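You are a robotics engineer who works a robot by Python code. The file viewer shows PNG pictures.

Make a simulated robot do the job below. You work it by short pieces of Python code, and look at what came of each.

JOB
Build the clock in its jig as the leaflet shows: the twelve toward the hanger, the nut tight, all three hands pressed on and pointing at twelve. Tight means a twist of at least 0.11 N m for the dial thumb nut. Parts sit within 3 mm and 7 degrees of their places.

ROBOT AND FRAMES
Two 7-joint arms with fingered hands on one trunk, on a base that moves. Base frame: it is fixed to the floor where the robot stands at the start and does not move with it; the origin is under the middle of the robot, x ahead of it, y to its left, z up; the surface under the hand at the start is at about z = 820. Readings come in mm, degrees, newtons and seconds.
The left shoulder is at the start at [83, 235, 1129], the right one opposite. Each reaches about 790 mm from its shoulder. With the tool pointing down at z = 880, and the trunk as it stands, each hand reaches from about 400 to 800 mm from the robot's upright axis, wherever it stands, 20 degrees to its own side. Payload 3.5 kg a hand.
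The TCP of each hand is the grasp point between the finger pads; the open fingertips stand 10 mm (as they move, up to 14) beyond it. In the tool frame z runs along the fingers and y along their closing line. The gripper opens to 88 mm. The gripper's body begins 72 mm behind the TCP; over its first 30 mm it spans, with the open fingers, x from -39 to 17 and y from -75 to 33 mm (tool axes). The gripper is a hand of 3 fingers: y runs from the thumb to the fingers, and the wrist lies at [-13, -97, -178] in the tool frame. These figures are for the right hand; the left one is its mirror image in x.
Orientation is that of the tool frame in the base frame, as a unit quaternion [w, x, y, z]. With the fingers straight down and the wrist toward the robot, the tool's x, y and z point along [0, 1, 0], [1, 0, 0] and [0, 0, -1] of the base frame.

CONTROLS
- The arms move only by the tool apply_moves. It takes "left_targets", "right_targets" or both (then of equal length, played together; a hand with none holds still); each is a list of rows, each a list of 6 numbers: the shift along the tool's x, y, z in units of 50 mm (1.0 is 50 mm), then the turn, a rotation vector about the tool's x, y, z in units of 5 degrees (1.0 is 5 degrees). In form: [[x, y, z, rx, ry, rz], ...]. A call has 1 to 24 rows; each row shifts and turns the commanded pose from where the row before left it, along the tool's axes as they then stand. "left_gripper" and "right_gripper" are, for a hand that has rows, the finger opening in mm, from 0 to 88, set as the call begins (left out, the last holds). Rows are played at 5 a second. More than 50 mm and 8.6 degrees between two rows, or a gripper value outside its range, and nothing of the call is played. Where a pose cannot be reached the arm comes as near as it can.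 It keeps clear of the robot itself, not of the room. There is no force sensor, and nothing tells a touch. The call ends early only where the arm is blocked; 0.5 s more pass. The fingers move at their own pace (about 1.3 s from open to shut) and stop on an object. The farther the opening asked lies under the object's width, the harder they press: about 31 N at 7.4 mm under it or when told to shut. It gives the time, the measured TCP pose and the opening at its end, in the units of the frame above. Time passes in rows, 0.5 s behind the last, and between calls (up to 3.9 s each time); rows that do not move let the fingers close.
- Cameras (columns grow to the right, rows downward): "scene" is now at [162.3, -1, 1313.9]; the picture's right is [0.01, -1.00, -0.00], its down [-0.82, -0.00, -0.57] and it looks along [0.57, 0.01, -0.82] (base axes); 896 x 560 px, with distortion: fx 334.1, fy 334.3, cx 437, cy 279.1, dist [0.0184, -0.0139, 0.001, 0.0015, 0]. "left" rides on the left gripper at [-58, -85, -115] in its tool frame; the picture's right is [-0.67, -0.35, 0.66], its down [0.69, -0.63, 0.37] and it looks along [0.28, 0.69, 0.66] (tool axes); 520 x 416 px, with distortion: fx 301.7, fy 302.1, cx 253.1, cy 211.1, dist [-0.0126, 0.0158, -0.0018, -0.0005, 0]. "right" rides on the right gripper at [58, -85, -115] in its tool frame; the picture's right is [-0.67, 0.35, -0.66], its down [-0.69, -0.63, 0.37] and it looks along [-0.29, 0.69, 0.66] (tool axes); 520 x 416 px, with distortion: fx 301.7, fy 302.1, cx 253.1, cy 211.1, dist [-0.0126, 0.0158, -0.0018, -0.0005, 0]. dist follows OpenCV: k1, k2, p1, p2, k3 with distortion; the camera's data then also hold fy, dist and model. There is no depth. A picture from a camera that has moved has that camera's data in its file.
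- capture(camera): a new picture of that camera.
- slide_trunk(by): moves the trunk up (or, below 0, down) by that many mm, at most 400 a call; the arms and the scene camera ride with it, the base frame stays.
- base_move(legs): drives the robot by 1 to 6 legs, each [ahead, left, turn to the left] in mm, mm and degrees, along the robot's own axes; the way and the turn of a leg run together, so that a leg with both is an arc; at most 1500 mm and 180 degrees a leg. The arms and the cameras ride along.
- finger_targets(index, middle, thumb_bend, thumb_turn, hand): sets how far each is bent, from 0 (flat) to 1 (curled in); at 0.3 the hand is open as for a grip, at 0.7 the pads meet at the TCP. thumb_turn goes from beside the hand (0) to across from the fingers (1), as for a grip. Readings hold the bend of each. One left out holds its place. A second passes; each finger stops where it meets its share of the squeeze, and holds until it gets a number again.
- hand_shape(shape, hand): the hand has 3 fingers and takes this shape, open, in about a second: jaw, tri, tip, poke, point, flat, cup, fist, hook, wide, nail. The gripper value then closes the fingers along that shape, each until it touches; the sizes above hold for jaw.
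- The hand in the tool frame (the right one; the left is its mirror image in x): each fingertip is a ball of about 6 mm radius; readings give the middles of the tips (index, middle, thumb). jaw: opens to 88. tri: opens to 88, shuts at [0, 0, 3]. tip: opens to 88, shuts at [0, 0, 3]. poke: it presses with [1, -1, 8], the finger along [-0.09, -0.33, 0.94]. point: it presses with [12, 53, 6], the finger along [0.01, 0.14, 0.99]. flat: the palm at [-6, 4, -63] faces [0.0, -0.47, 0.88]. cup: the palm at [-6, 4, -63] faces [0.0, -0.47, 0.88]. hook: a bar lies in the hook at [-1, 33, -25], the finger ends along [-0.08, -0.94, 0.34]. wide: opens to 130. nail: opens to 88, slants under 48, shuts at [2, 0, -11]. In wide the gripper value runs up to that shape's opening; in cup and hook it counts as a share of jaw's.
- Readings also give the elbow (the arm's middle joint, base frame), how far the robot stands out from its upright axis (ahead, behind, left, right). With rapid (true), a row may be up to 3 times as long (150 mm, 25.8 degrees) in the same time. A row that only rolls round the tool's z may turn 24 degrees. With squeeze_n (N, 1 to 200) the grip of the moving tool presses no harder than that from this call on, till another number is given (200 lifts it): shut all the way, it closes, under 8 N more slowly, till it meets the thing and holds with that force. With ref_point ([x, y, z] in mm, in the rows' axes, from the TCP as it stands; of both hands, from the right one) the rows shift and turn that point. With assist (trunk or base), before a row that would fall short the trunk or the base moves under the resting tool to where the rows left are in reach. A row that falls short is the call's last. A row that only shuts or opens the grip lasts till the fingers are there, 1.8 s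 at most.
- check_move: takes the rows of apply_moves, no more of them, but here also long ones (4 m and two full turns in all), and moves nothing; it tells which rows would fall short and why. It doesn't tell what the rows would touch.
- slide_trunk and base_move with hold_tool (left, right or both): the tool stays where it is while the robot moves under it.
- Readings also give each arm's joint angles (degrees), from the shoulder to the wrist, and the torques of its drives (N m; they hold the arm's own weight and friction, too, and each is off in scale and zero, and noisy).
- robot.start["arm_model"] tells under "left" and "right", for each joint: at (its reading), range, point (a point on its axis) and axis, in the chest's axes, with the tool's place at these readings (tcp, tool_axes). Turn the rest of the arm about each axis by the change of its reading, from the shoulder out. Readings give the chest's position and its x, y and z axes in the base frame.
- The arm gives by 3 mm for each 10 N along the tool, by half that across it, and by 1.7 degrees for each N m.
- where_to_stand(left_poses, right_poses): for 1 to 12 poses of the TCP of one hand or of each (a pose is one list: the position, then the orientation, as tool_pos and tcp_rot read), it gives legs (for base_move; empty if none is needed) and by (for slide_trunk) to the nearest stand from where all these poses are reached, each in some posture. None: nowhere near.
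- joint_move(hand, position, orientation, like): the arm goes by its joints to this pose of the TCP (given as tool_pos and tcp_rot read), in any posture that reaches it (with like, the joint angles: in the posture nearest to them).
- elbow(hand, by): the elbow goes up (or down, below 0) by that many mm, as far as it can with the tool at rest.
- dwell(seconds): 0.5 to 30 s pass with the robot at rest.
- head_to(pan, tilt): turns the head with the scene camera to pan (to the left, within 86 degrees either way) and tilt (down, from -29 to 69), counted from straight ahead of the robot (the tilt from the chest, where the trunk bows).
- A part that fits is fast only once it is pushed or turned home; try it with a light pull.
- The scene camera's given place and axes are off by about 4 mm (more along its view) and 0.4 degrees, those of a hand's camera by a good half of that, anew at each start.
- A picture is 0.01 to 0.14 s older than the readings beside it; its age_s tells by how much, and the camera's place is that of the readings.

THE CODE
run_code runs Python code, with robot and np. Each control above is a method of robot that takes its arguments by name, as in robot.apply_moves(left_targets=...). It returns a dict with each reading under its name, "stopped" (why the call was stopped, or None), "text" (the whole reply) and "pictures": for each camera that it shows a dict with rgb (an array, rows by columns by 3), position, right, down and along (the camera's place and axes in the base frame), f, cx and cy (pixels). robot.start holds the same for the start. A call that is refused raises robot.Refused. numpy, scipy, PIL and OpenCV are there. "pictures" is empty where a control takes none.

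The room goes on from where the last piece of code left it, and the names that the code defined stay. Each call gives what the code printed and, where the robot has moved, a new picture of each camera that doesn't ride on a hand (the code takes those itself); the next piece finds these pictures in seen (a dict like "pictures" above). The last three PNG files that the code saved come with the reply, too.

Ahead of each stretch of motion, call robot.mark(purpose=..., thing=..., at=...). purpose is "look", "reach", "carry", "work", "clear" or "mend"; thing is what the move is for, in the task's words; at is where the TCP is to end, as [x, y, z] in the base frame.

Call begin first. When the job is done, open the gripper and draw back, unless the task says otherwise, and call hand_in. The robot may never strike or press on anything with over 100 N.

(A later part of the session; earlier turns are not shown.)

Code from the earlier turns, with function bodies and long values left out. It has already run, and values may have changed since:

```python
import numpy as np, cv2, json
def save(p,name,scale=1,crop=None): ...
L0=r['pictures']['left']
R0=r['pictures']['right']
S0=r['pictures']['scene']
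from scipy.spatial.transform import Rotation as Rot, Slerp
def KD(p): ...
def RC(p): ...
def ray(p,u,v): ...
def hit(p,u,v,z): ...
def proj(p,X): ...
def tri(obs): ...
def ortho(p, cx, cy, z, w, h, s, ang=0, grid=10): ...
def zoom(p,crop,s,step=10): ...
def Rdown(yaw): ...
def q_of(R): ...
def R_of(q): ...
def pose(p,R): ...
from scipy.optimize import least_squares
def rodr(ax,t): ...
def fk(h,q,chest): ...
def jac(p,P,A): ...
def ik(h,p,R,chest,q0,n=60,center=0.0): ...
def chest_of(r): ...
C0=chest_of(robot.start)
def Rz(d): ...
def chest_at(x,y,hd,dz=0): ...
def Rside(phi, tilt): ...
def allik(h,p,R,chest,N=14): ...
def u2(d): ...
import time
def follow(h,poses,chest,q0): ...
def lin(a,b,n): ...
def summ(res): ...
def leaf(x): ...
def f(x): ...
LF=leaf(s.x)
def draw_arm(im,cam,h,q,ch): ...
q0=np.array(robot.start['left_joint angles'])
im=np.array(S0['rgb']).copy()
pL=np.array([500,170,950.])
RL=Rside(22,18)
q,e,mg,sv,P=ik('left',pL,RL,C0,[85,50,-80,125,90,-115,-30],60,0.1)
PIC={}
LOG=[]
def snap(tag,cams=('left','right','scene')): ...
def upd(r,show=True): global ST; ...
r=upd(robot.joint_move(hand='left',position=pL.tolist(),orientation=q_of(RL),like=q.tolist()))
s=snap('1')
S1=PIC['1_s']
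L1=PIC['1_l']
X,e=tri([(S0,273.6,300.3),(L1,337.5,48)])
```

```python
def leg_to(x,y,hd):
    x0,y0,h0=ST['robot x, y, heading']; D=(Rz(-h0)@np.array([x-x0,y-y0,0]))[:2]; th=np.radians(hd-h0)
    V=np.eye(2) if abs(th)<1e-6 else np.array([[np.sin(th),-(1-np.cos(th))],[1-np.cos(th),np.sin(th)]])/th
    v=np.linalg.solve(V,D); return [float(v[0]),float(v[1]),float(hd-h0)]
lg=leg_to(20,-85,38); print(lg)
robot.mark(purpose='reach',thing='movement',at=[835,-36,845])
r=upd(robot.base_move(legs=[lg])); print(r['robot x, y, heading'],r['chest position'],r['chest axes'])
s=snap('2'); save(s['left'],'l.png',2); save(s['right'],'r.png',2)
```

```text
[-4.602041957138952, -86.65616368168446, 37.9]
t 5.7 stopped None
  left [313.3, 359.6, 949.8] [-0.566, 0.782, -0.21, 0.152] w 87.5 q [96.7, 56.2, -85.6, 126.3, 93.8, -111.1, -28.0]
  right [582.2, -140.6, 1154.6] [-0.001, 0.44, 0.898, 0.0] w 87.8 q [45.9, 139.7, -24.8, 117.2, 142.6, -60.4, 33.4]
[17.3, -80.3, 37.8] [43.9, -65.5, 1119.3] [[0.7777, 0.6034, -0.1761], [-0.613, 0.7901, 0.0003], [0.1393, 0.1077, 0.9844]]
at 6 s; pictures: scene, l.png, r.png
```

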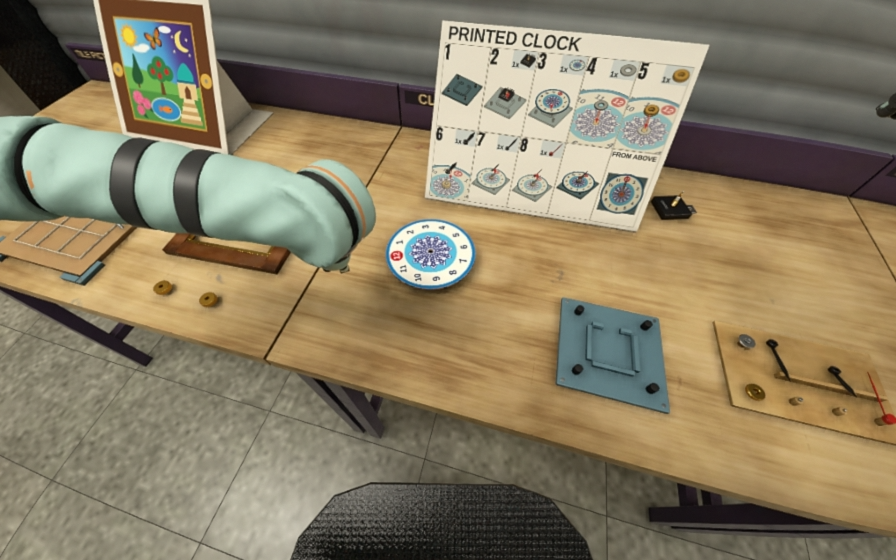

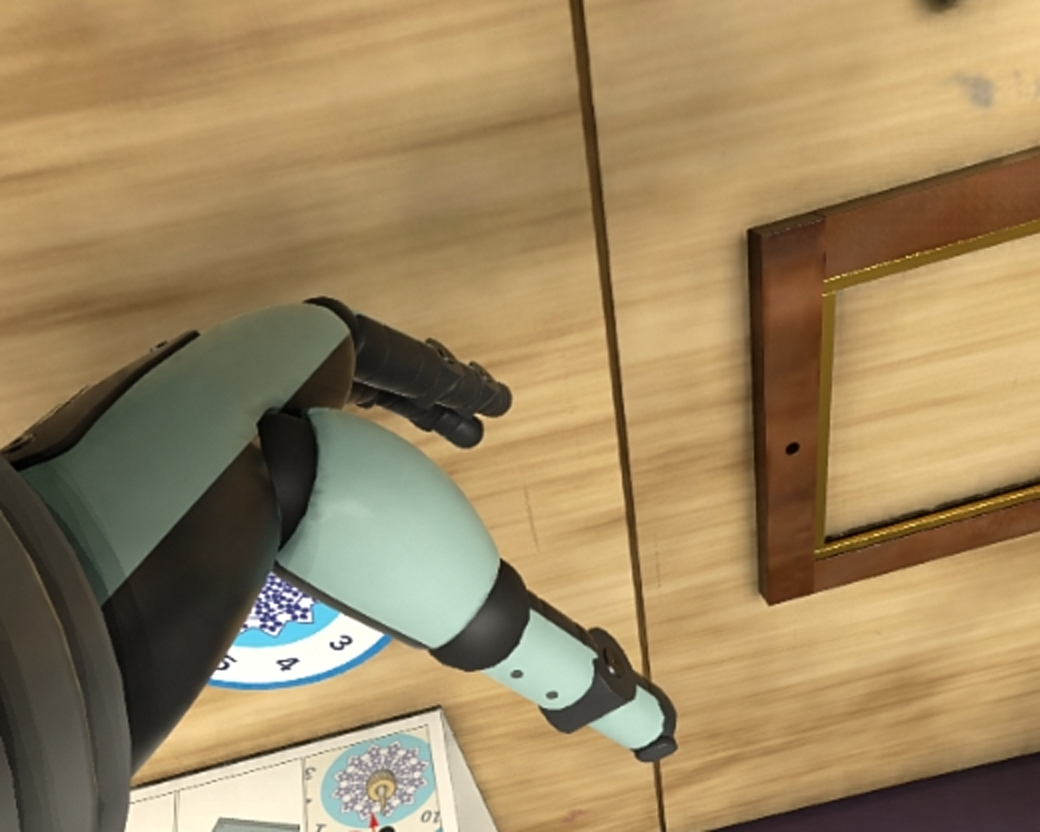

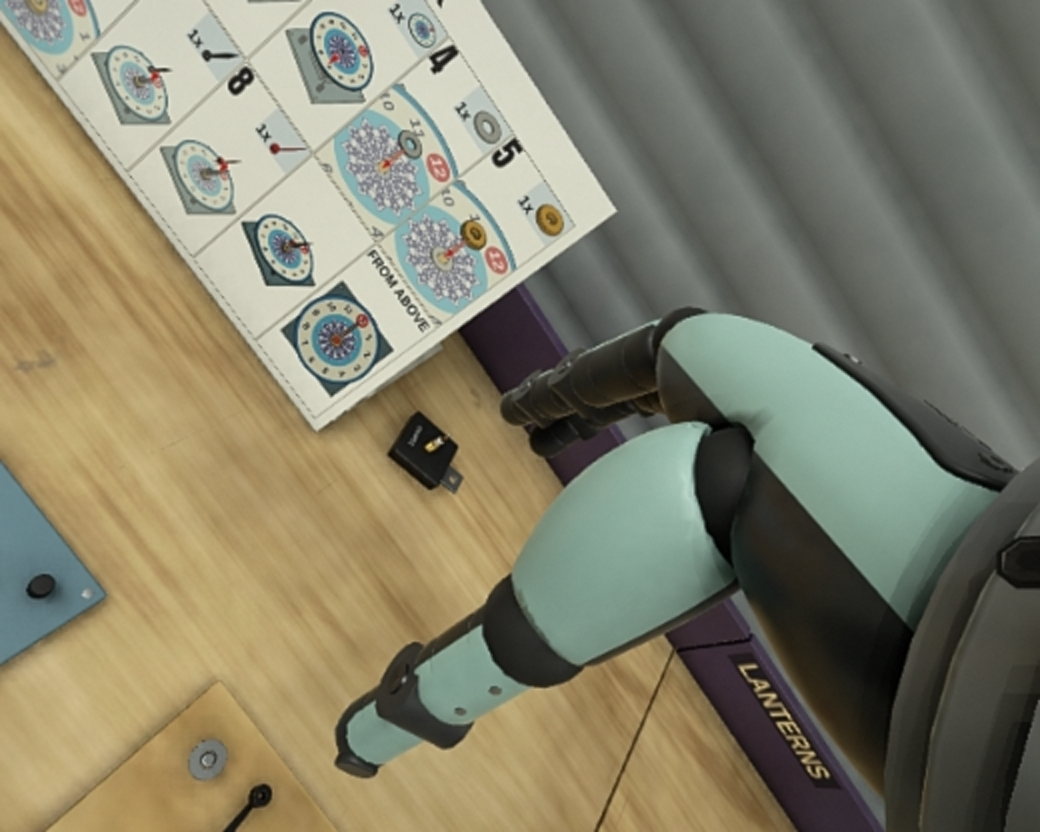

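```python
C=chest_of(ST)
pR=np.array([830,-40,915.]); RR=Rdown(41.3)
q,e,mg,sv,P=ik('right',pR,RR,C,[73,47,-56,48,91,-55,15],60,0.1); print(q,e,mg,sv,P[3],P[5])
q0=np.array(ST['right_joint angles'])
for t in np.linspace(0,1,9): 
    p_,R_,P_,_=fk('right',q0*(1-t)+q*t,C); print(p_,R_[:,2],P_[3],P_[5],p_+R_@[58,-85,-115])
qRh=q
```

```text
[ 66.6   67.08 -46.62  56.87  99.13 -64.07  15.59] 1.4930447003835667e-06 54.87158579932179 0.28340821107062447 [ 527.85 -274.71 1089.16] [ 765.59 -113.42 1092.78]
[ 579.54 -141.93 1156.99] [ 0.  0. -1.] [ 316.   -422.87 1325.77] [ 510.68 -211.76 1334.54] [ 476.72 -148.58 1271.87]
[ 627.65 -145.83 1159.28] [ 0.04  0.08 -1.  ] [ 352.51 -432.6  1295.86] [ 552.95 -229.34 1328.36] [ 520.73 -161.82 1269.41]
[ 674.68 -148.59 1149.58] [ 0.06  0.13 -0.99] [ 388.18 -433.66 1263.84] [ 595.92 -241.12 1311.99] [ 565.21 -170.33 1256.15]
[ 718.75 -147.33 1128.05] [ 0.07  0.17 -0.98] [ 421.96 -425.96 1230.92] [ 637.85 -244.72 1286.52] [ 608.16 -171.86 1232.84]
[ 757.78 -139.86 1096.05] [ 0.07  0.18 -0.98] [ 452.83 -409.74 1198.26] [ 676.76 -238.48 1253.7 ] [ 647.35 -164.86 1200.91]
[ 789.73 -125.   1055.8 ] [ 0.06  0.16 -0.98] [ 479.76 -385.55 1166.92] [ 710.66 -221.66 1215.64] [ 680.6  -148.69 1162.31]
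[ 812.96 -102.66 1010.16] [ 0.04  0.13 -0.99] [ 501.79 -354.22 1137.81] [ 737.71 -194.43 1174.66] [ 705.97 -123.65 1119.37]
[826.46 -73.77 962.22] [ 0.02  0.07 -1.  ] [ 518.06 -316.84 1111.71] [ 756.38 -157.78 1133.02] [ 721.99  -90.96 1074.49]
[830. -40. 915.] [ 0.  0. -1.] [ 527.85 -274.71 1089.16] [ 765.59 -113.42 1092.78] [ 727.86  -52.52 1030.  ]
at 6 s; pictures: none, as the robot has not moved
```

```python
r=upd(robot.joint_move(hand='right',position=pR.tolist(),orientation=q_of(RR),like=qRh.tolist()))
CMD={'right':(pR.copy(),RR.copy())}
s=snap('3'); save(s['right'],'r.png',2)
```

```text
t 8.6 stopped None
  left [315.0, 358.3, 949.1] [-0.568, 0.782, -0.209, 0.152] w 87.5 q [96.5, 56.1, -85.7, 126.4, 93.5, -111.1, -27.8]
  right [829.8, -39.8, 915.3] [0.0, 0.413, 0.911, -0.001] w 87.7 q [65.2, 67.0, -43.7, 58.7, 97.2, -65.7, 17.3]
at 9 s; pictures: scene, r.png
```

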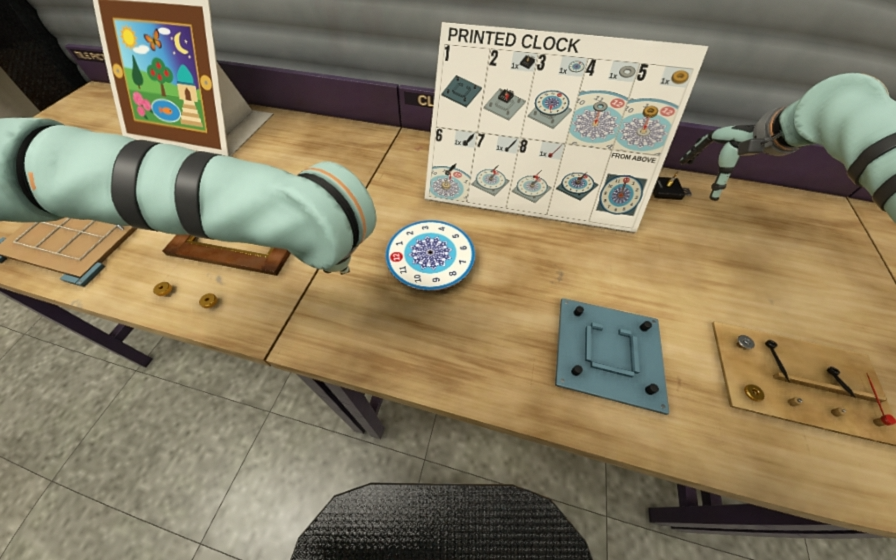

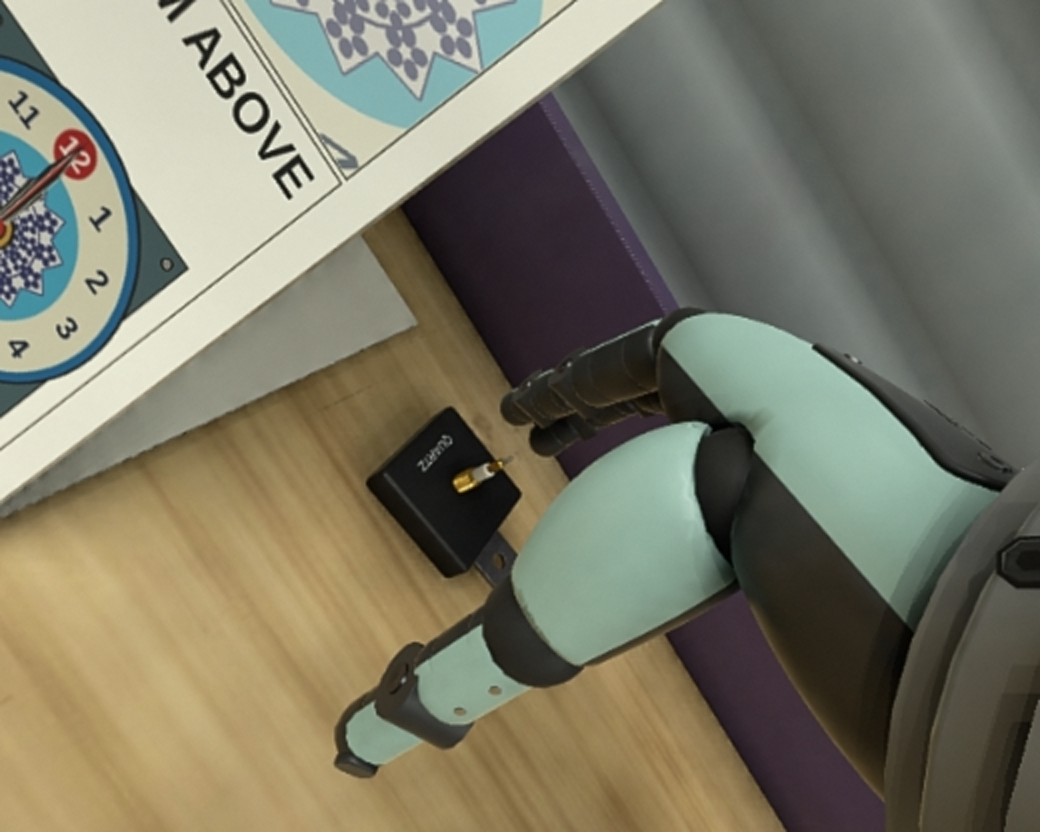

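```python
for k,p in PIC.items():
    if p['cam']!='scene':
        h=p['cam']; R=R_of(p['state'][h+'_tcp_rot']); print(k,R.T@(p['position']-np.array(p['state'][h+'_tool_pos'])),np.round(R.T@p['along'],4).tolist(),np.round(R.T@p['right'],4).tolist())
    else:
        c=chest_of(p['state']); print(k,c[1].T@(p['position']-c[0]),np.round(c[1].T@p['along'],4).tolist())
def orthoR(M):
    U,_,Vt=np.linalg.svd(M); return U@Vt
CAL={'left':np.zeros(6),'right':np.zeros(6),'scene':np.zeros(6)}; ADJ={}
def cor(k,cal=None,adj=None):
    p=PIC[k]; c=(cal if cal is not None else CAL)[p['cam']]+((adj if adj is not None else ADJ).get(k,0))
    R=orthoR(RC(p)); R2=R@Rot.from_rotvec(np.radians(c[3:])).as_matrix()
    o=dict(p); o['position']=np.array(p['position'])+R@c[:3]; o['right'],o['down'],o['along']=R2.T; return o
def rect(p,O,e1,e2,W,H,s):
    jj,ii=np.meshgrid(np.arange(int(W*s)),np.arange(int(H*s)))
    X=O+(jj/s)[...,None]*e1+(ii/s)[...,None]*e2
    c=(X-p['position'])@RC(p); x=c[...,0]/c[...,2]; y=c[...,1]/c[...,2]; k1,k2,p1,p2,_=p['dist']; r2=x*x+y*y; d=1+k1*r2+k2*r2*r2
    u=(x*d+2*p1*x*y+p2*(r2+2*x*x))*p['f']+p['cx']; v=(y*d+p1*(r2+2*y*y)+2*p2*x*y)*p['fy']+p['cy']
    g=cv2.cvtColor(np.asarray(p['rgb']).astype(np.uint8),cv2.COLOR_RGB2GRAY).astype(np.float32)
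    ok=(c[...,2]>20)&(r2<2.6)&(u>2)&(v>2)&(u<g.shape[1]-3)&(v<g.shape[0]-3)
    return cv2.remap(g,u.astype(np.float32),v.astype(np.float32),cv2.INTER_CUBIC),ok,u,v,c[...,2]/p['f']
def bil(A,x,y): return float(cv2.getRectSubPix(A.astype(np.float32),(1,1),(float(x),float(y)))[0,0])
def match_plane(keys,O,e1,e2,W,H,s,half,srch,thr,blur,pairs=None,mind=14,maskfn=None):
    Rr={}
    for k in keys:
        g,ok,u,v,res=rect(cor(k),O,e1,e2,W,H,s)
        g=cv2.GaussianBlur(g,(0,0),blur*s)-cv2.GaussianBlur(g,(0,0),6*s)
        if maskfn is not None: ok=ok&maskfn(k,u,v)
        ok=cv2.erode(ok.astype(np.uint8),np.ones((2*half+1,2*half+1),np.uint8),borderValue=0)
        Rr[k]=(g,ok,u.astype(np.float32),v.astype(np.float32),res)
    out=[]
    for i,a in enumerate(keys):
        for b in keys[i+1:]:
            if pairs is not None and not pairs(a,b): continue
            m=Rr[a][1]&Rr[b][1]; n=half+srch+1; m[:n]=0;m[-n:]=0;m[:,:n]=0;m[:,-n:]=0
            if m.sum()<50: continue
            pts=cv2.goodFeaturesToTrack(Rr[a][0],150,0.002,mind*s,mask=m,blockSize=half)
            if pts is None: continue
            cnt=0
            for x,y in pts[:,0].astype(int):
                T=Rr[a][0][y-half:y+half+1,x-half:x+half+1]; I=Rr[b][0][y-half-srch:y+half+srch+1,x-half-srch:x+half+srch+1]
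                c=cv2.matchTemplate(I,T,cv2.TM_CCOEFF_NORMED); _,mx,_,(j,l)=cv2.minMaxLoc(c)
                if mx<thr or j in(0,2*srch) or l in(0,2*srch): continue
                Hs=-np.array([[c[l,j+1]+c[l,j-1]-2*c[l,j],(c[l+1,j+1]+c[l-1,j-1]-c[l+1,j-1]-c[l-1,j+1])/4],[0,c[l+1,j]+c[l-1,j]-2*c[l,j]]]);Hs[1,0]=Hs[0,1]
                ev=np.linalg.eigvalsh(Hs)
                if ev[0]<0.12*ev[1]: continue
                d=np.linalg.solve(Hs,[(c[l,j+1]-c[l,j-1])/2,(c[l+1,j]-c[l-1,j])/2])
                if abs(d).max()>1: continue
                xb,yb=x+j-srch+d[0],y+l-srch+d[1]
                out.append((a,float(Rr[a][2][y,x]),float(Rr[a][3][y,x]),b,bil(Rr[b][2],xb,yb),bil(Rr[b][3],xb,yb))); cnt+=1
            if cnt: print(a,b,cnt,end=' | ')
    print(); return out
BR,BL,TR,TL=LF; e1=(BR-BL)/np.linalg.norm(BR-BL); e2=(BL-TL)/np.linalg.norm(BL-TL)
keys=['0_l','1_l','2_l','2_r','3_r','0_s','1_s','2_s','3_s']
ML=match_plane(keys,TL,e1,e2,425,300,1.0,16,12,0.88,1.8)
print(len(ML))
def woodmask(k,u,v):
    im=np.asarray(PIC[k]['rgb']).astype(np.uint8); hsv=cv2.cvtColor(im,cv2.COLOR_RGB2HSV)
    m=((hsv[...,0]>12)&(hsv[...,0]<26)&(hsv[...,1]>50)&(hsv[...,2]>60)).astype(np.uint8)
    m=cv2.erode(cv2.morphologyEx(m,cv2.MORPH_CLOSE,np.ones((3,3),np.uint8)),np.ones((5,5),np.uint8))
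    return cv2.remap(m,u.astype(np.float32),v.astype(np.float32),cv2.INTER_NEAREST)>0
keys=['0_l','1_l','2_l','0_r','2_r','3_r','0_s','2_s']
MT=match_plane(keys,np.array([1000,600,826.]),np.array([0,-1.,0]),np.array([-1.,0,0]),1200,850,0.8,18,8,0.75,1.6,maskfn=woodmask)
print(len(MT))
```

```text
0_l [ -58.44  -85.86 -113.26] [0.2861, 0.6943, 0.6602] [-0.6699, -0.3478, 0.6559]
0_r [  58.86  -86.06 -114.4 ] [-0.285, 0.6962, 0.6587] [-0.6693, 0.3475, -0.6567]
0_s [101.89  -0.07 213.95] [0.7045, 0.0049, -0.7097]
1_l [ -58.7   -86.09 -114.03] [0.2834, 0.6936, 0.6623] [-0.6711, -0.35, 0.6537]
1_r [  58.7   -86.12 -114.46] [-0.2836, 0.6967, 0.659] [-0.6707, 0.3471, -0.6555]
1_s [102.72   0.25 212.31] [0.7045, 0.0048, -0.7098]
2_l [ -57.46  -84.77 -115.44] [0.2836, 0.6937, 0.662] [-0.6711, -0.3496, 0.6537]
2_r [  57.01  -85.76 -115.32] [-0.2865, 0.6939, 0.6606] [-0.6687, 0.3489, -0.6566]
2_s [100.99   0.38 213.12] [0.7046, 0.0049, -0.7097]
3_l [ -57.79  -85.98 -113.69] [0.2837, 0.6964, 0.6592] [-0.6692, -0.3485, 0.6563]
3_r [  59.03  -85.75 -114.79] [-0.2858, 0.695, 0.6597] [-0.6682, 0.3489, -0.6572]
3_s [103.08   1.23 211.46] [0.7045, 0.0049, -0.7098]
0_l 1_l 12 | 0_l 2_r 31 | 0_l 3_r 1 | 0_l 0_s 23 | 0_l 1_s 28 | 0_l 2_s 42 | 0_l 3_s 42 | 1_l 2_r 22 | 1_l 0_s 23 | 1_l 1_s 10 | 1_l 2_s 24 | 1_l 3_s 24 | 2_r 3_r 2 | 2_r 0_s 57 | 2_r 1_s 74 | 2_r 2_s 89 | 2_r 3_s 89 | 3_r 1_s 2 | 3_r 2_s 2 | 3_r 3_s 2 | 0_s 1_s 47 | 0_s 2_s 73 | 0_s 3_s 72 | 1_s 2_s 100 | 1_s 3_s 100 | 2_s 3_s 123 | 
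1114
0_l 0_r 10 | 0_l 2_r 12 | 0_l 0_s 26 | 0_l 2_s 28 | 1_l 0_s 1 | 1_l 2_s 1 | 2_l 0_s 3 | 2_l 2_s 4 | 0_r 2_r 4 | 0_r 0_s 25 | 0_r 2_s 17 | 2_r 0_s 22 | 2_r 2_s 21 | 0_s 2_s 25 | 
199
at 9 s; pictures: none, as the robot has not moved
```

```python
from collections import defaultdict
def undist(p,uv):
    K,D=KD(p); n=cv2.undistortPoints(np.array(uv,float).reshape(-1,1,2),K,D)[:,0]; return np.c_[n,np.ones(len(n))]
PTS={}   # name -> list of (key,u,v,sigma)
PLN={'table':np.array([826.]),'leaf':None}
nl=np.cross(e1,e2); nl*=np.sign(nl[2]); LC=(BR+TL)/2; PLN['leaf']=np.zeros(3)
def bundle(matches,extra=None,verbose=True):
    global CAL,ADJ,PXYZ
    groups=defaultdict(list)
    for pl,M in matches.items():
        for a,ua,va,b,ub,vb in M: groups[(pl,a,b)].append((ua,va,ub,vb))
    G={k:(undist(PIC[k[1]],np.array(v)[:,:2]),undist(PIC[k[2]],np.array(v)[:,2:])) for k,v in groups.items()}
    keys=sorted({k[1] for k in G}|{k[2] for k in G}|{o[0] for v in PTS.values() for o in v})
    names=list(PTS); cams=['left','right','scene']
    NP={n:[(o[0],undist(PIC[o[0]],[o[1:3]])[0],o[3] if len(o)>3 else .4) for o in PTS[n]] for n in names}
    X0=[tri([(cor(o[0]),o[1],o[2]) for o in PTS[n]])[0] for n in names]
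    x0=np.r_[np.concatenate([CAL[c] for c in cams]),PLN['table'],PLN['leaf'],np.concatenate([ADJ.get(k,np.zeros(6)) for k in keys]),np.ravel(X0)]
    R0s={k:orthoR(RC(PIC[k])) for k in keys}
    def unpack(x):
        cal={c:x[6*i:6*i+6] for i,c in enumerate(cams)}; adj={k:x[22+6*i:28+6*i] for i,k in enumerate(keys)}
        return cal,adj,dict(zip(names,x[22+6*len(keys):].reshape(-1,3)))
    def f(x,split=False):
        cal,adj,XX=unpack(x); P={}
        for k in keys:
            c=cal[PIC[k]['cam']]+adj[k]; P[k]=(PIC[k]['position']+R0s[k]@c[:3],R0s[k]@cv2.Rodrigues(np.radians(c[3:]))[0])
        pls={'table':(np.array([0,0,1.]),x[18])}; n=nl+x[19]*0.01*e1+x[20]*0.01*e2; n=n/np.linalg.norm(n); pls['leaf']=(n,n@LC+x[21])
        out=[]
        for (pl,a,b),(na,nb) in G.items():
            n,d=pls[pl]; (oa,Ra),(ob,Rb)=P[a],P[b]
            if np.linalg.norm(oa-LC)>np.linalg.norm(ob-LC): oa,Ra,na,ob,Rb,nb=ob,Rb,nb,oa,Ra,na
            D=na@Ra.T; X=oa+D*((d-n@oa)/(D@n))[:,None]; c=(X-ob)@Rb
            r=(c[:,:2]/c[:,2:]-nb[:,:2]).ravel()*320/0.3; r=r/np.sqrt(np.sqrt(1+(r/1.5)**2))
            out.append(r*min(1,np.sqrt(25/len(na))))
        pr=[]
        for n_ in names:
            for k,nn,sg in NP[n_]:
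                c=(XX[n_]-P[k][0])@P[k][1]; pr.append((c[:2]/c[2]-nn[:2])*310/sg)
        pri=[cal['left']/np.r_[[1.5]*3,[.16]*3],cal['right']/np.r_[[1.5]*3,[.16]*3],cal['scene']/np.r_[2.5,2.5,4,[.28]*3]]+[adj[k]/np.r_[[.6]*3,[.07]*3] for k in keys]
        ex=extra(cal,P,XX,x[18]) if extra else []
        if split: return out,pr,pri,ex
        return np.concatenate(out+pr+pri+[np.ravel(ex)])
    s=least_squares(f,x0,method='lm'); CAL,adj,PXYZ=unpack(s.x); ADJ.update(adj); PLN['table']=s.x[18:19]; PLN['leaf']=s.x[19:22]
    cov=np.linalg.inv(s.jac.T@s.jac); sd=np.sqrt(np.diag(cov))
    if verbose:
        o,pr,pri,ex=f(s.x,True); print('rms planes',np.sqrt(np.mean(np.concatenate(o)**2)),'pts',np.sqrt(np.mean(np.concatenate(pr)**2)) if pr else None,'priors',np.sqrt(np.mean(np.concatenate(pri)**2)),'extra',np.round(np.ravel(ex),1))
        for i,c in enumerate(cams): print(c,CAL[c],'+-',sd[6*i:6*i+6])
        print('table',s.x[18],sd[18])
        for i,n in enumerate(names): print(' ',n,PXYZ[n],'+-',sd[22+6*len(keys)+3*i:][:3])
    return s
t0=time.time(); s=bundle({'leaf':ML,'table':MT}); print(time.time()-t0)
for k in ADJ: print(k,ADJ[k])
save(zoom(PIC['3_r'],(175,190,285,300),9,5),'a.png')
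```

```text
rms planes 0.3949589092276933 pts None priors 0.6604320907233117 extra []
left [-2.39  0.73 -0.53 -0.36  0.13  0.21] +- [0.58 0.51 0.95 0.06 0.07 0.07]
right [ 2.74  0.07  0.78 -0.01 -0.22  0.08] +- [0.8  0.77 0.97 0.07 0.07 0.07]
scene [-2.18  3.48  9.88  0.12  0.   -0.14] +- [0.57 0.7  0.92 0.06 0.05 0.07]
table 819.1578444077805 1.286498377197484
5.042260646820068
0_l [-0.14 -0.02 -0.52 -0.06  0.04  0.06]
0_r [ 0.31  0.48 -0.06 -0.05 -0.02 -0.  ]
0_s [-0.35  0.07 -0.07 -0.01  0.02  0.01]
1_l [-0.24  0.01 -0.07  0.01 -0.   -0.02]
1_s [-0.04  0.04 -0.04 -0.   -0.01 -0.  ]
2_l [-0.    0.12  0.51 -0.02 -0.01  0.  ]
2_r [-0.09  0.16  0.37  0.03 -0.02  0.  ]
2_s [ 0.32  0.1   0.31  0.02 -0.01 -0.  ]
3_r [ 0.21 -0.62 -0.19  0.02  0.    0.02]
3_s [-0.06 -0.    0.02  0.   -0.   -0.01]
at 9 s; pictures: a.png
```

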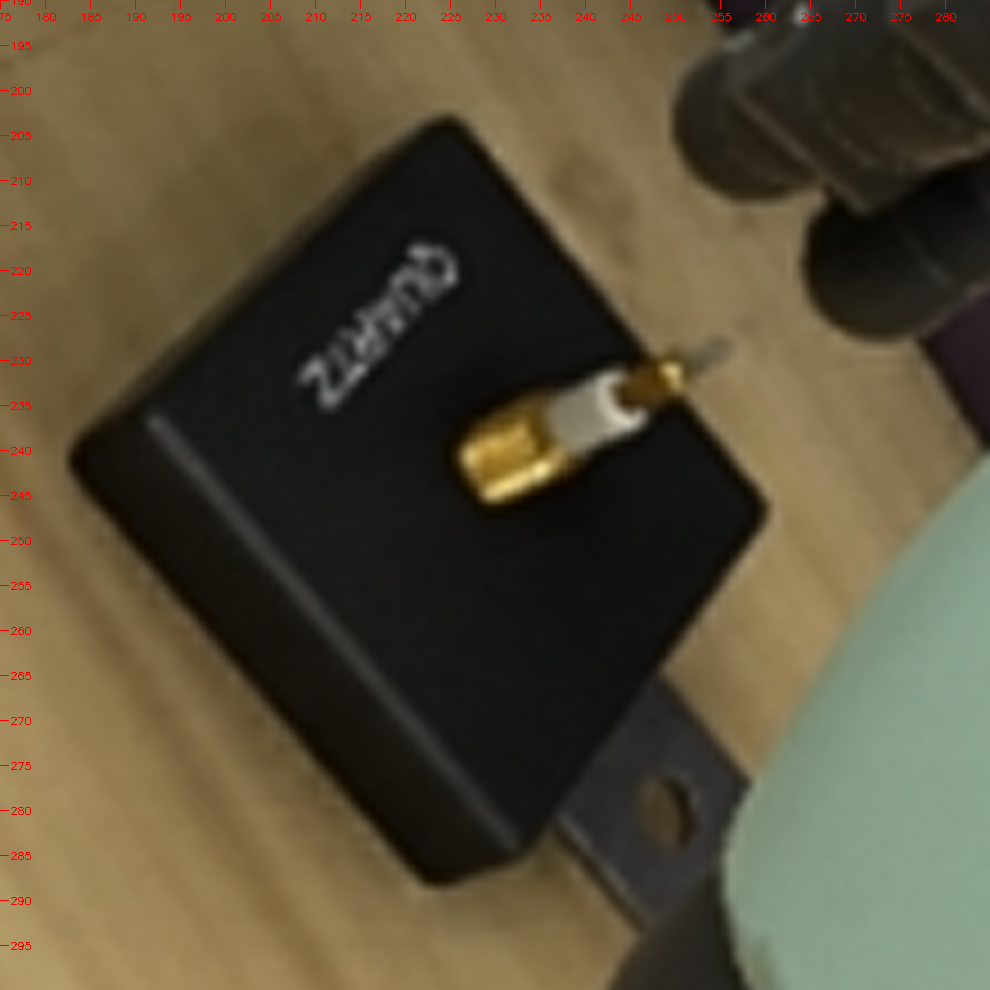

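```python
def toolcam(h):
    # mean nominal mount + calibration, in tool frame
    ps=[];Rs=[]
    for k,p in PIC.items():
        if p['cam']==h:
            R=R_of(p['state'][h+'_tcp_rot']); ps.append(R.T@(p['position']-np.array(p['state'][h+'_tool_pos']))); Rs.append(R.T@orthoR(RC(p)))
    pm=np.mean(ps,0); Rm=orthoR(np.mean(Rs,0)); c=CAL[h]
    o=dict(PIC['0_'+h[0]]); o['position']=pm+Rm@c[:3]; o['right'],o['down'],o['along']=(Rm@Rot.from_rotvec(np.radians(c[3:])).as_matrix()).T; return o
def draw(p,crop,s,pts=(),lines=(),balls=(),step=10,img=None,gain=1):
    im=zoom(p if img is None else dict(rgb=img),crop,s,0)
    if gain!=1: im=np.clip(255*(im/255.)**(1/gain),0,255).astype(np.uint8)
    x0,y0,x1,y1=crop
    if step:
        for u in range(int(np.ceil(x0/step))*step,x1,step):
            cv2.line(im,(int((u-x0)*s),0),(int((u-x0)*s),8),(255,0,0),1); cv2.putText(im,str(u),(int((u-x0)*s)-10,20),0,.35,(255,0,0),1)
        for v in range(int(np.ceil(y0/step))*step,y1,step):
            cv2.line(im,(0,int((v-y0)*s)),(8,int((v-y0)*s)),(255,0,0),1); cv2.putText(im,str(v),(10,int((v-y0)*s)+4),0,.35,(255,0,0),1)
    T=lambda X:((np.atleast_2d(proj(p,X))-[x0,y0])*s*16).round().astype(np.int32)
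    for X in pts: cv2.circle(im,tuple(int(a) for a in T(X)[0]),32,(255,0,255),-1,cv2.LINE_AA,4)
    for Ls in lines: cv2.polylines(im,[T(Ls)],False,(0,255,0),1,cv2.LINE_AA,4)
    for X,rad in balls:
        X=np.array(X,float); d=X-p['position']; d/=np.linalg.norm(d); a=np.cross(d,[.3,.5,.8]);a/=np.linalg.norm(a);b=np.cross(d,a); t=np.linspace(0,2*np.pi,40)
        cv2.polylines(im,[T(X+rad*(np.cos(t)[:,None]*a+np.sin(t)[:,None]*b))],False,(0,255,255),1,cv2.LINE_AA,4)
    return im
def circ(c,r,R=np.eye(3),n=48):
    t=np.linspace(0,2*np.pi,n+1); return np.array(c,float)+r*(np.cos(t)[:,None]*R[:,0]+np.sin(t)[:,None]*R[:,1])
def box(c,yaw,w,d,z0,z1):
    R=Rz(yaw); P=[np.array([c[0],c[1],0])+R@[a*w/2,b*d/2,0] for a,b in[(1,1),(1,-1),(-1,-1),(-1,1),(1,1)]]
    return [np.array(P)+[0,0,z0],np.array(P)+[0,0,z1]]+[np.array([p+[0,0,z0],p+[0,0,z1]]) for p in P[:4]]
TC={h:toolcam(h) for h in('left','right')}
a=draw(TC['right'],(235,180,305,240),8,balls=[(x,6) for x in ST['right_fingertips']],img=PIC['3_r']['rgb'],gain=1.6)
b=draw(TC['right'],(150,335,220,395),8,balls=[(x,6) for x in ST['right_fingertips']],img=PIC['3_r']['rgb'],gain=1.6)
c=draw(TC['left'],(205,175,275,235),8,balls=[(x,6) for x in ST['left_fingertips']],img=PIC['2_l']['rgb'],gain=1.6)
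d=draw(TC['left'],(285,330,355,390),8,balls=[(x,6) for x in ST['left_fingertips']],img=PIC['2_l']['rgb'],gain=1.6)
save(np.vstack([np.hstack([a,b]),np.hstack([c,d])]),'a.png')
cS,cL,cR,cR3=cor('0_s'),cor('0_l'),cor('0_r'),cor('3_r')
print('near bottom',tri([(cS,453.6,170.8),(cL,331,151.5),(cR,69.7,17.8),(cR3,181.8,240.8)]))
print('right bottom',tri([(cS,470.6,161.2),(cL,337.8,122.5),(cR,102.7,33.2),(cR3,223,289.2)]))
print('left top',tri([(cS,438.2,154.6),(cL,298.7,150.8),(cR3,225.5,202)]))
print('far top',tri([(cS,454.8,145.6),(cR,104.3,7.5),(cR3,261,246.7)]))
print('tip',tri([(cS,454.9,141.5),(cL,303.8,123.6),(cR3,255.7,228)]))
```

```text
near bottom (array([837.58, -18.5 , 802.49]), [14.89, 18.23, 12.61, 36.61])
right bottom (array([873.91, -62.02, 801.29]), [13.12, 16.66, 10.53, 31.09])
left top (array([885.34,  13.37, 818.5 ]), [13.71, 17.76, 31.17])
far top (array([915.15, -24.08, 822.63]), [15.53, 13.45, 24.42])
tip (array([866.07, -25.45, 866.34]), [13.56, 15.79, 29.25])
at 9 s; pictures: a.png
```

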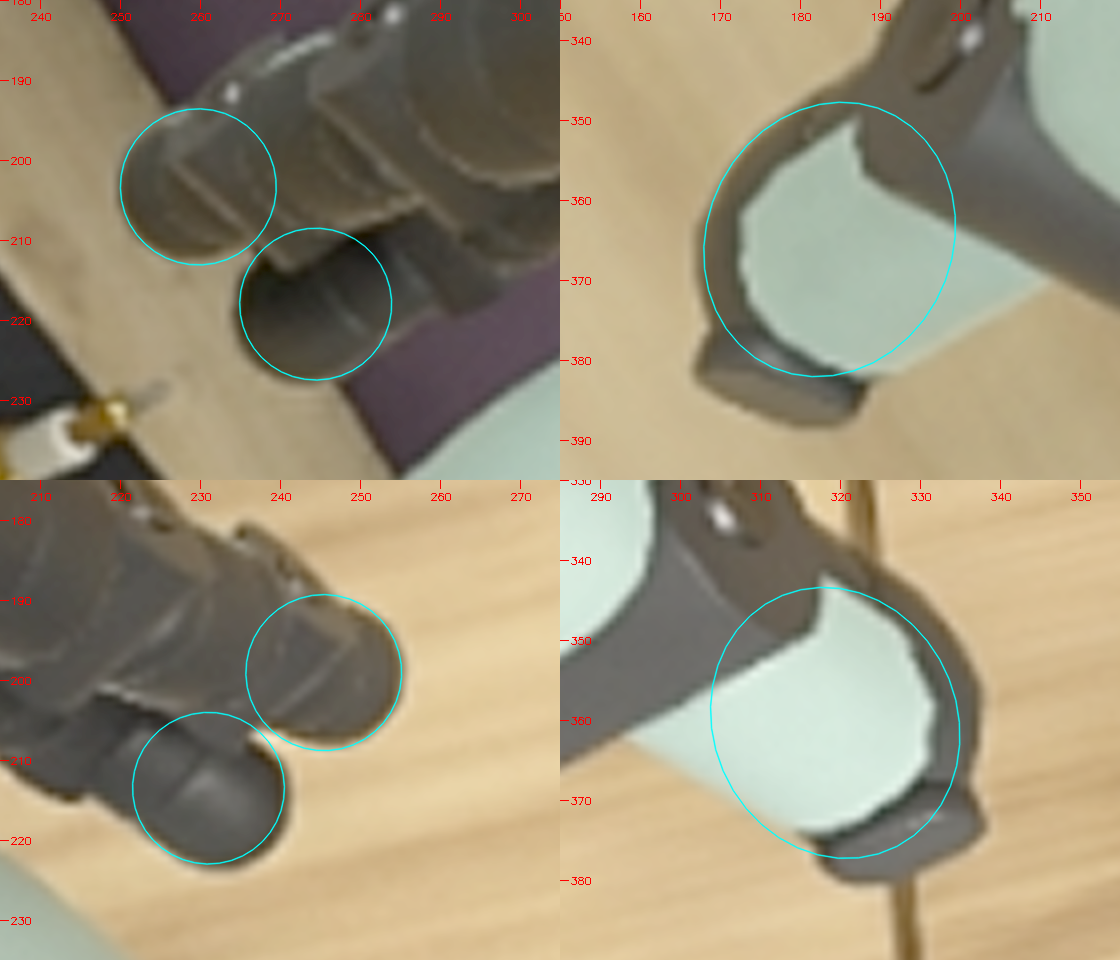

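```python
a=zoom(PIC['2_s'],(620,130,740,250),4.5,20); b=zoom(PIC['3_s'],(620,130,740,250),4.5,20); save(np.hstack([a,b]),'a.png')
zt=819.3
for k,uv in [('0_s',(453.6,170.8)),('0_l',(331,151.5)),('0_r',(69.7,17.8)),('3_r',(181.8,240.8))]: print(k,hit(cor(k),*uv,zt))
a=ortho(cor('2_r'),860,-20,835,240,240,2.2,0,20); b=ortho(cor('3_r'),860,-20,835,240,240,2.2,0,20); save(np.hstack([a,b]),'b.png')
s=snap('3b'); save(s['right'],'r.png',1.5)
```

```text
0_s [804.27 -30.33 819.3 ]
0_l [803.38 -30.32 819.3 ]
0_r [804.   -27.81 819.3 ]
3_r [863.21   1.86 819.3 ]
at 9 s; pictures: a.png, b.png, r.png
```

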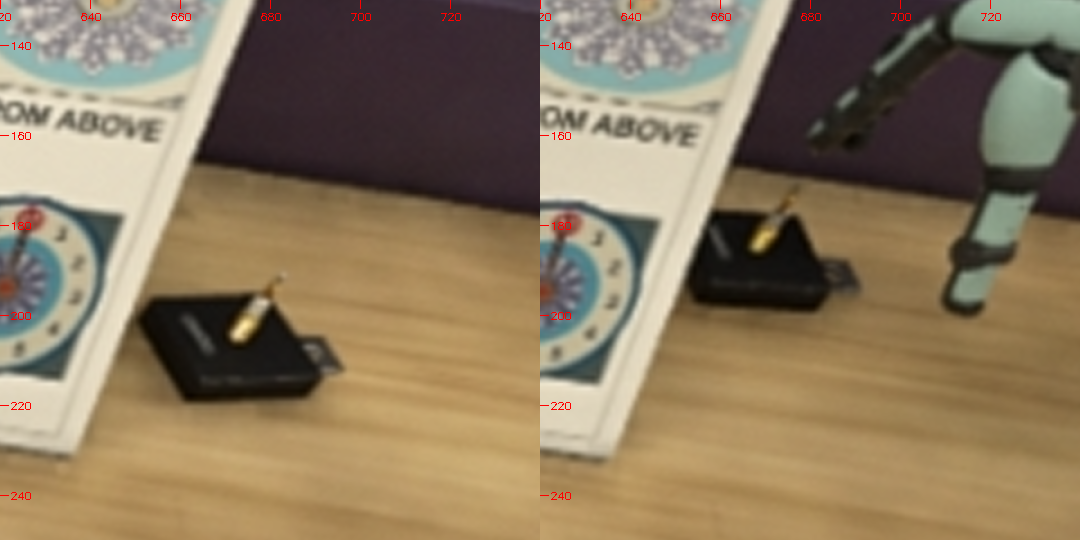

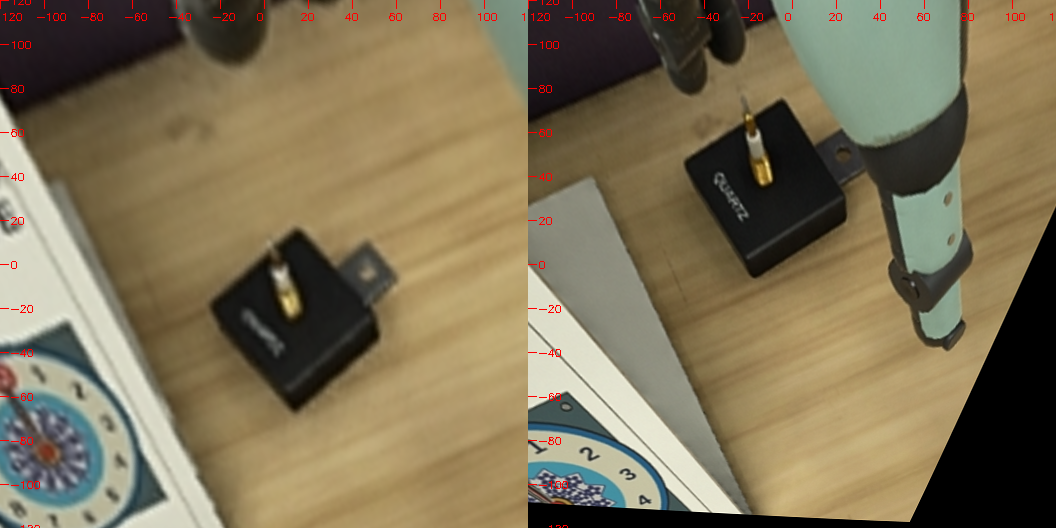

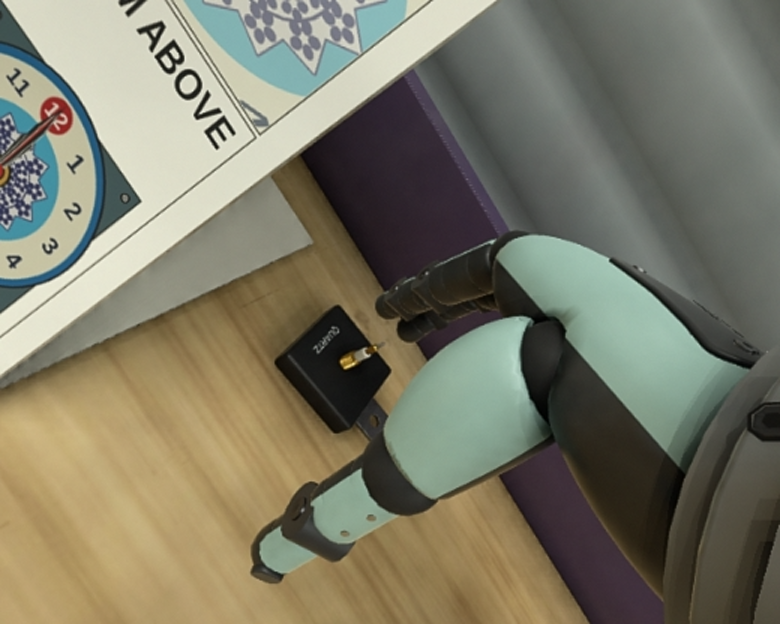

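```python
def edge_pts(p,model_pts,sign,half=3.0,chan=None,closed=False,minc=4):
    # snap projected polyline points to the strongest edge along their normals; sign +1: brighter to the left normal, 0: any
    g=np.asarray(p['rgb']).astype(np.float32); g=g.mean(2) if chan is None else chan(g)
    uv=proj(p,model_pts); T=np.gradient(uv,axis=0); T/=np.linalg.norm(T,axis=1)[:,None]; N=np.c_[T[:,1],-T[:,0]]
    t=np.arange(-half,half+.01,.1); out=[]
    for i,(a,n) in enumerate(zip(uv,N)):
        P=a+t[:,None]*n
        if P.min()<2 or P[:,0].max()>g.shape[1]-3 or P[:,1].max()>g.shape[0]-3: continue
        pr=ndi.map_coordinates(g,[P[:,1],P[:,0]],order=1); d=ndi.gaussian_filter1d(pr,5,order=1)*10
        d=np.abs(d) if sign==0 else d*sign; j=int(np.argmax(d))
        if 3<j<len(t)-4 and d[j]>minc: out.append((i,P[j],n))
    return out
import scipy.ndimage as ndi
c3=cor('3_r')
def mv(x): 
    R=Rz(x[2]); w=x[3]/2; P=lambda a,b,z:np.array([x[0],x[1],zt+z])+R@[a*w,b*w,0]; h=x[4]
    return [(P(-1,1,0),P(-1,-1,0)),(P(1,1,h),P(1,-1,h)),(P(-1,1,h),P(1,1,h)),(P(1,-1,h),P(0.5,-1,h))]
x=np.array([901,-8,32,56,16.])
f0=lambda x:np.r_[proj(c3,mv(x)[0][0])-[181.8,240.8],proj(c3,mv(x)[0][1])-[223,289.2],proj(c3,mv(x)[1][0])-[225.5,202],proj(c3,mv(x)[1][1])-[261,246.7],proj(c3,mv(x)[2][0])-[191,235]]
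s=least_squares(f0,x); x=s.x; print(x,s.fun)
MV=x.copy(); c=np.array([x[0],x[1],zt+x[4]])
save(draw(c3,(175,190,285,300),9,lines=box(x[:2],x[2],x[3],x[3],zt,zt+x[4]),pts=[c+[0,0,z] for z in range(0,45,5)],step=5,gain=1.5),'a.png')
d=np.abs(PIC['2_s']['rgb'].astype(float)-PIC['3_s']['rgb'].astype(float)).mean(2); save(np.dstack([np.clip(d*3,0,255)]*3),'b.png')
def cur(h): return np.array(ST[h+'_tool_pos'],float),R_of(ST[h+'_tcp_rot'])
def rows_of(start,poses):
    p,R=start; rows=[]
    for p2,R2 in poses:
        rows.append([float(a) for a in np.r_[R.T@(np.array(p2)-p)/50,np.degrees(Rot.from_matrix(R.T@R2).as_rotvec())/5]]); p,R=np.array(p2,float),R2
    return rows
print(robot.check_move(right_targets=rows_of(CMD['right'],[([x[0],x[1],905],Rdown(x[2])),([x[0],x[1],838],Rdown(x[2]))]))['text'])
```

```text
[900.73  -6.68  32.03  54.29  13.88] [ 0.1  -0.1  -0.23 -0.28  0.49  0.04  0.17 -0.21 -0.45  0.5 ]
right hand would fall short: row 1, 2 (row 1: the arm is stretched; short by 22.0 mm and 2.0 degrees; the last pose is in reach with the trunk moved by -150.0 mm; with assist the robot looks for a place from which the rows are in reach)
right fingertips at the last pose, as now bent (base frame): [[940.0, 24.0, 836.0], [948.0, 12.0, 835.0], [858.0, -33.0, 837.0]]
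at 9 s; pictures: scene, a.png, b.png
```

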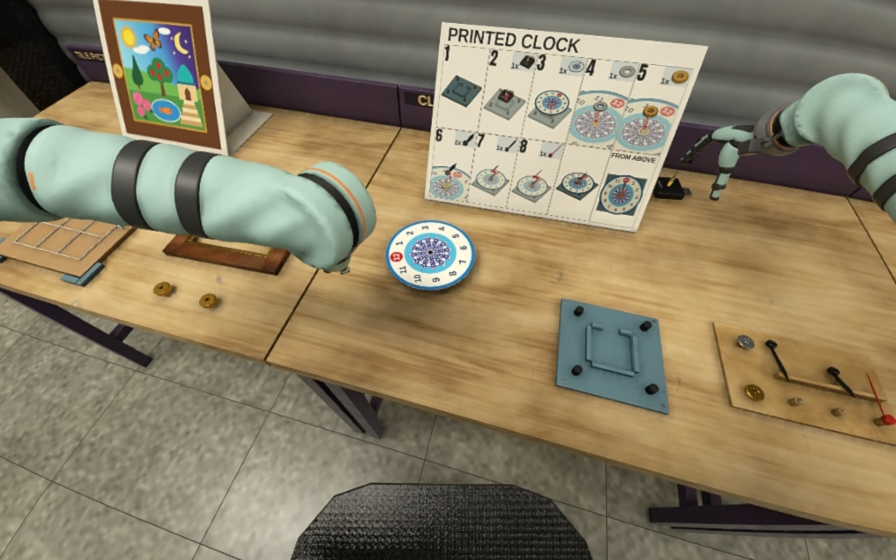

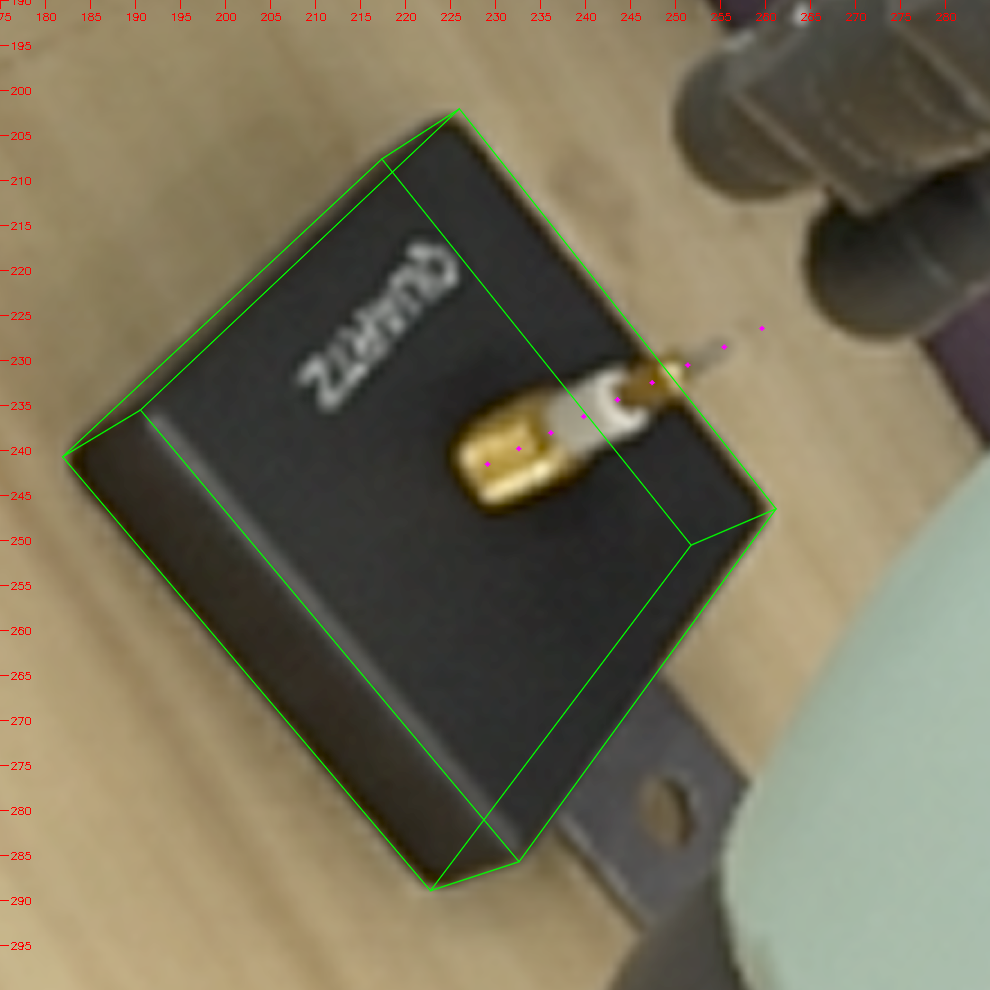

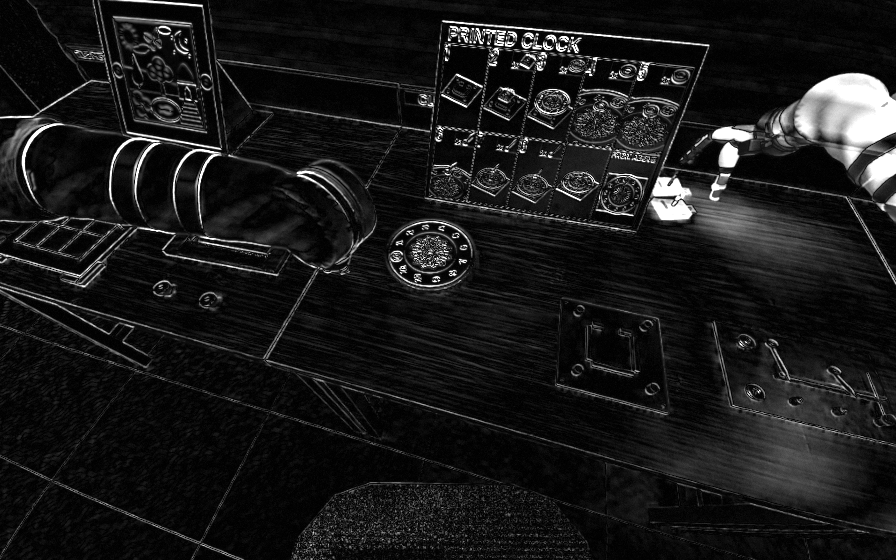

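```python
TA=u2(23.2); TLf=u2(113.2)
def al(X): X=np.array(X); return np.array([X@TA,X@TLf,X[2]])
c2=cor('2_s')
print('edge',[al(hit(c2,u,v,zt)) for u,v in [(266,359),(600,433),(890,497)]])
print('robot',al([*ST['robot x, y, heading'][:2],0]))
print('rail base',[al(hit(c3,u,v,zt)) for u,v in [(201,102),(245,177),(335,320),(392,414)]])
n=nl+PLN['leaf'][0]*.01*e1+PLN['leaf'][1]*.01*e2; n/=np.linalg.norm(n); dd=n@LC+PLN['leaf'][2]
def hitpl(p,u,v): o,d=ray(p,u,v); return o+d*(dd-n@o)/(n@d)
print('leaflet edge',[al(hitpl(c3,u,v)) for u,v in [(0,250.5),(160,131),(330,1)]],[al(hitpl(cor('2_r'),u,v)) for u,v in [(158.5,215),(308,105)]])
Rg=Rdown(MV[2]); pg=np.array([MV[0],MV[1],838.])-Rg[:,0]*7
print('tcp',al(pg),'cam',al(pg+Rg@[58,-85,-115]),'knuckle',al(pg+Rg@[-24,56,0]),al(pg+Rg@[20,56,0]))
save(zoom(S0,(380,10,520,110),8),'a.png')
print(np.linalg.norm(L0['position']-cor('0_s')['position']),proj(cor('0_s'),L0['position']))
for d in (45,52,60):
    ch=(chest_of(ST)[0]+d*u2(14)+[3,1,-2],chest_of(ST)[1]); print(d,ik('right',pg,Rg,ch,ST['right_joint angles'],60,0.1)[:4])
```

```text
edge [array([264.49, 257.36, 819.3 ]), array([ 289.51, -225.02,  819.3 ]), array([ 302.75, -576.3 ,  819.3 ])]
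robot [-15.79 -80.49   0.  ]
rail base [array([ 910.97, -222.2 ,  819.3 ]), array([ 907.41, -316.79,  819.3 ]), array([ 909.58, -509.36,  819.3 ]), array([ 907.57, -640.63,  819.3 ])]
leaflet edge [array([ 686.16, -293.  ,  840.92]), array([ 738.57, -291.52,  931.66]), array([ 780.5 , -289.64, 1004.31])] [array([ 677.56, -293.04,  826.05]), array([ 826.62, -287.94, 1084.19])]
tcp [ 826.33 -367.89  838.  ] cam [ 733.43 -323.63  953.  ] knuckle [ 885.35 -383.01  838.  ] [ 878.6  -339.53  838.  ]
315.63041814658607 [472.64  61.53]
45 (array([ 66.9 ,  52.33, -43.22,  36.62,  86.18, -56.08,  14.31]), np.float64(5.904614855921642e-07), np.float64(34.620620298077036), np.float64(0.1794975605151494))
52 (array([ 65.07,  54.57, -44.12,  42.01,  85.57, -56.27,  18.23]), np.float64(5.470325091171924e-07), np.float64(40.0112814303247), np.float64(0.2094980816151349))
60 (array([ 63.36,  56.82, -44.99,  47.22,  84.92, -56.35,  22.04]), np.float64(4.7513919374959837e-07), np.float64(45.223688908848054), np.float64(0.23420953763862126))
at 9 s; pictures: a.png
```

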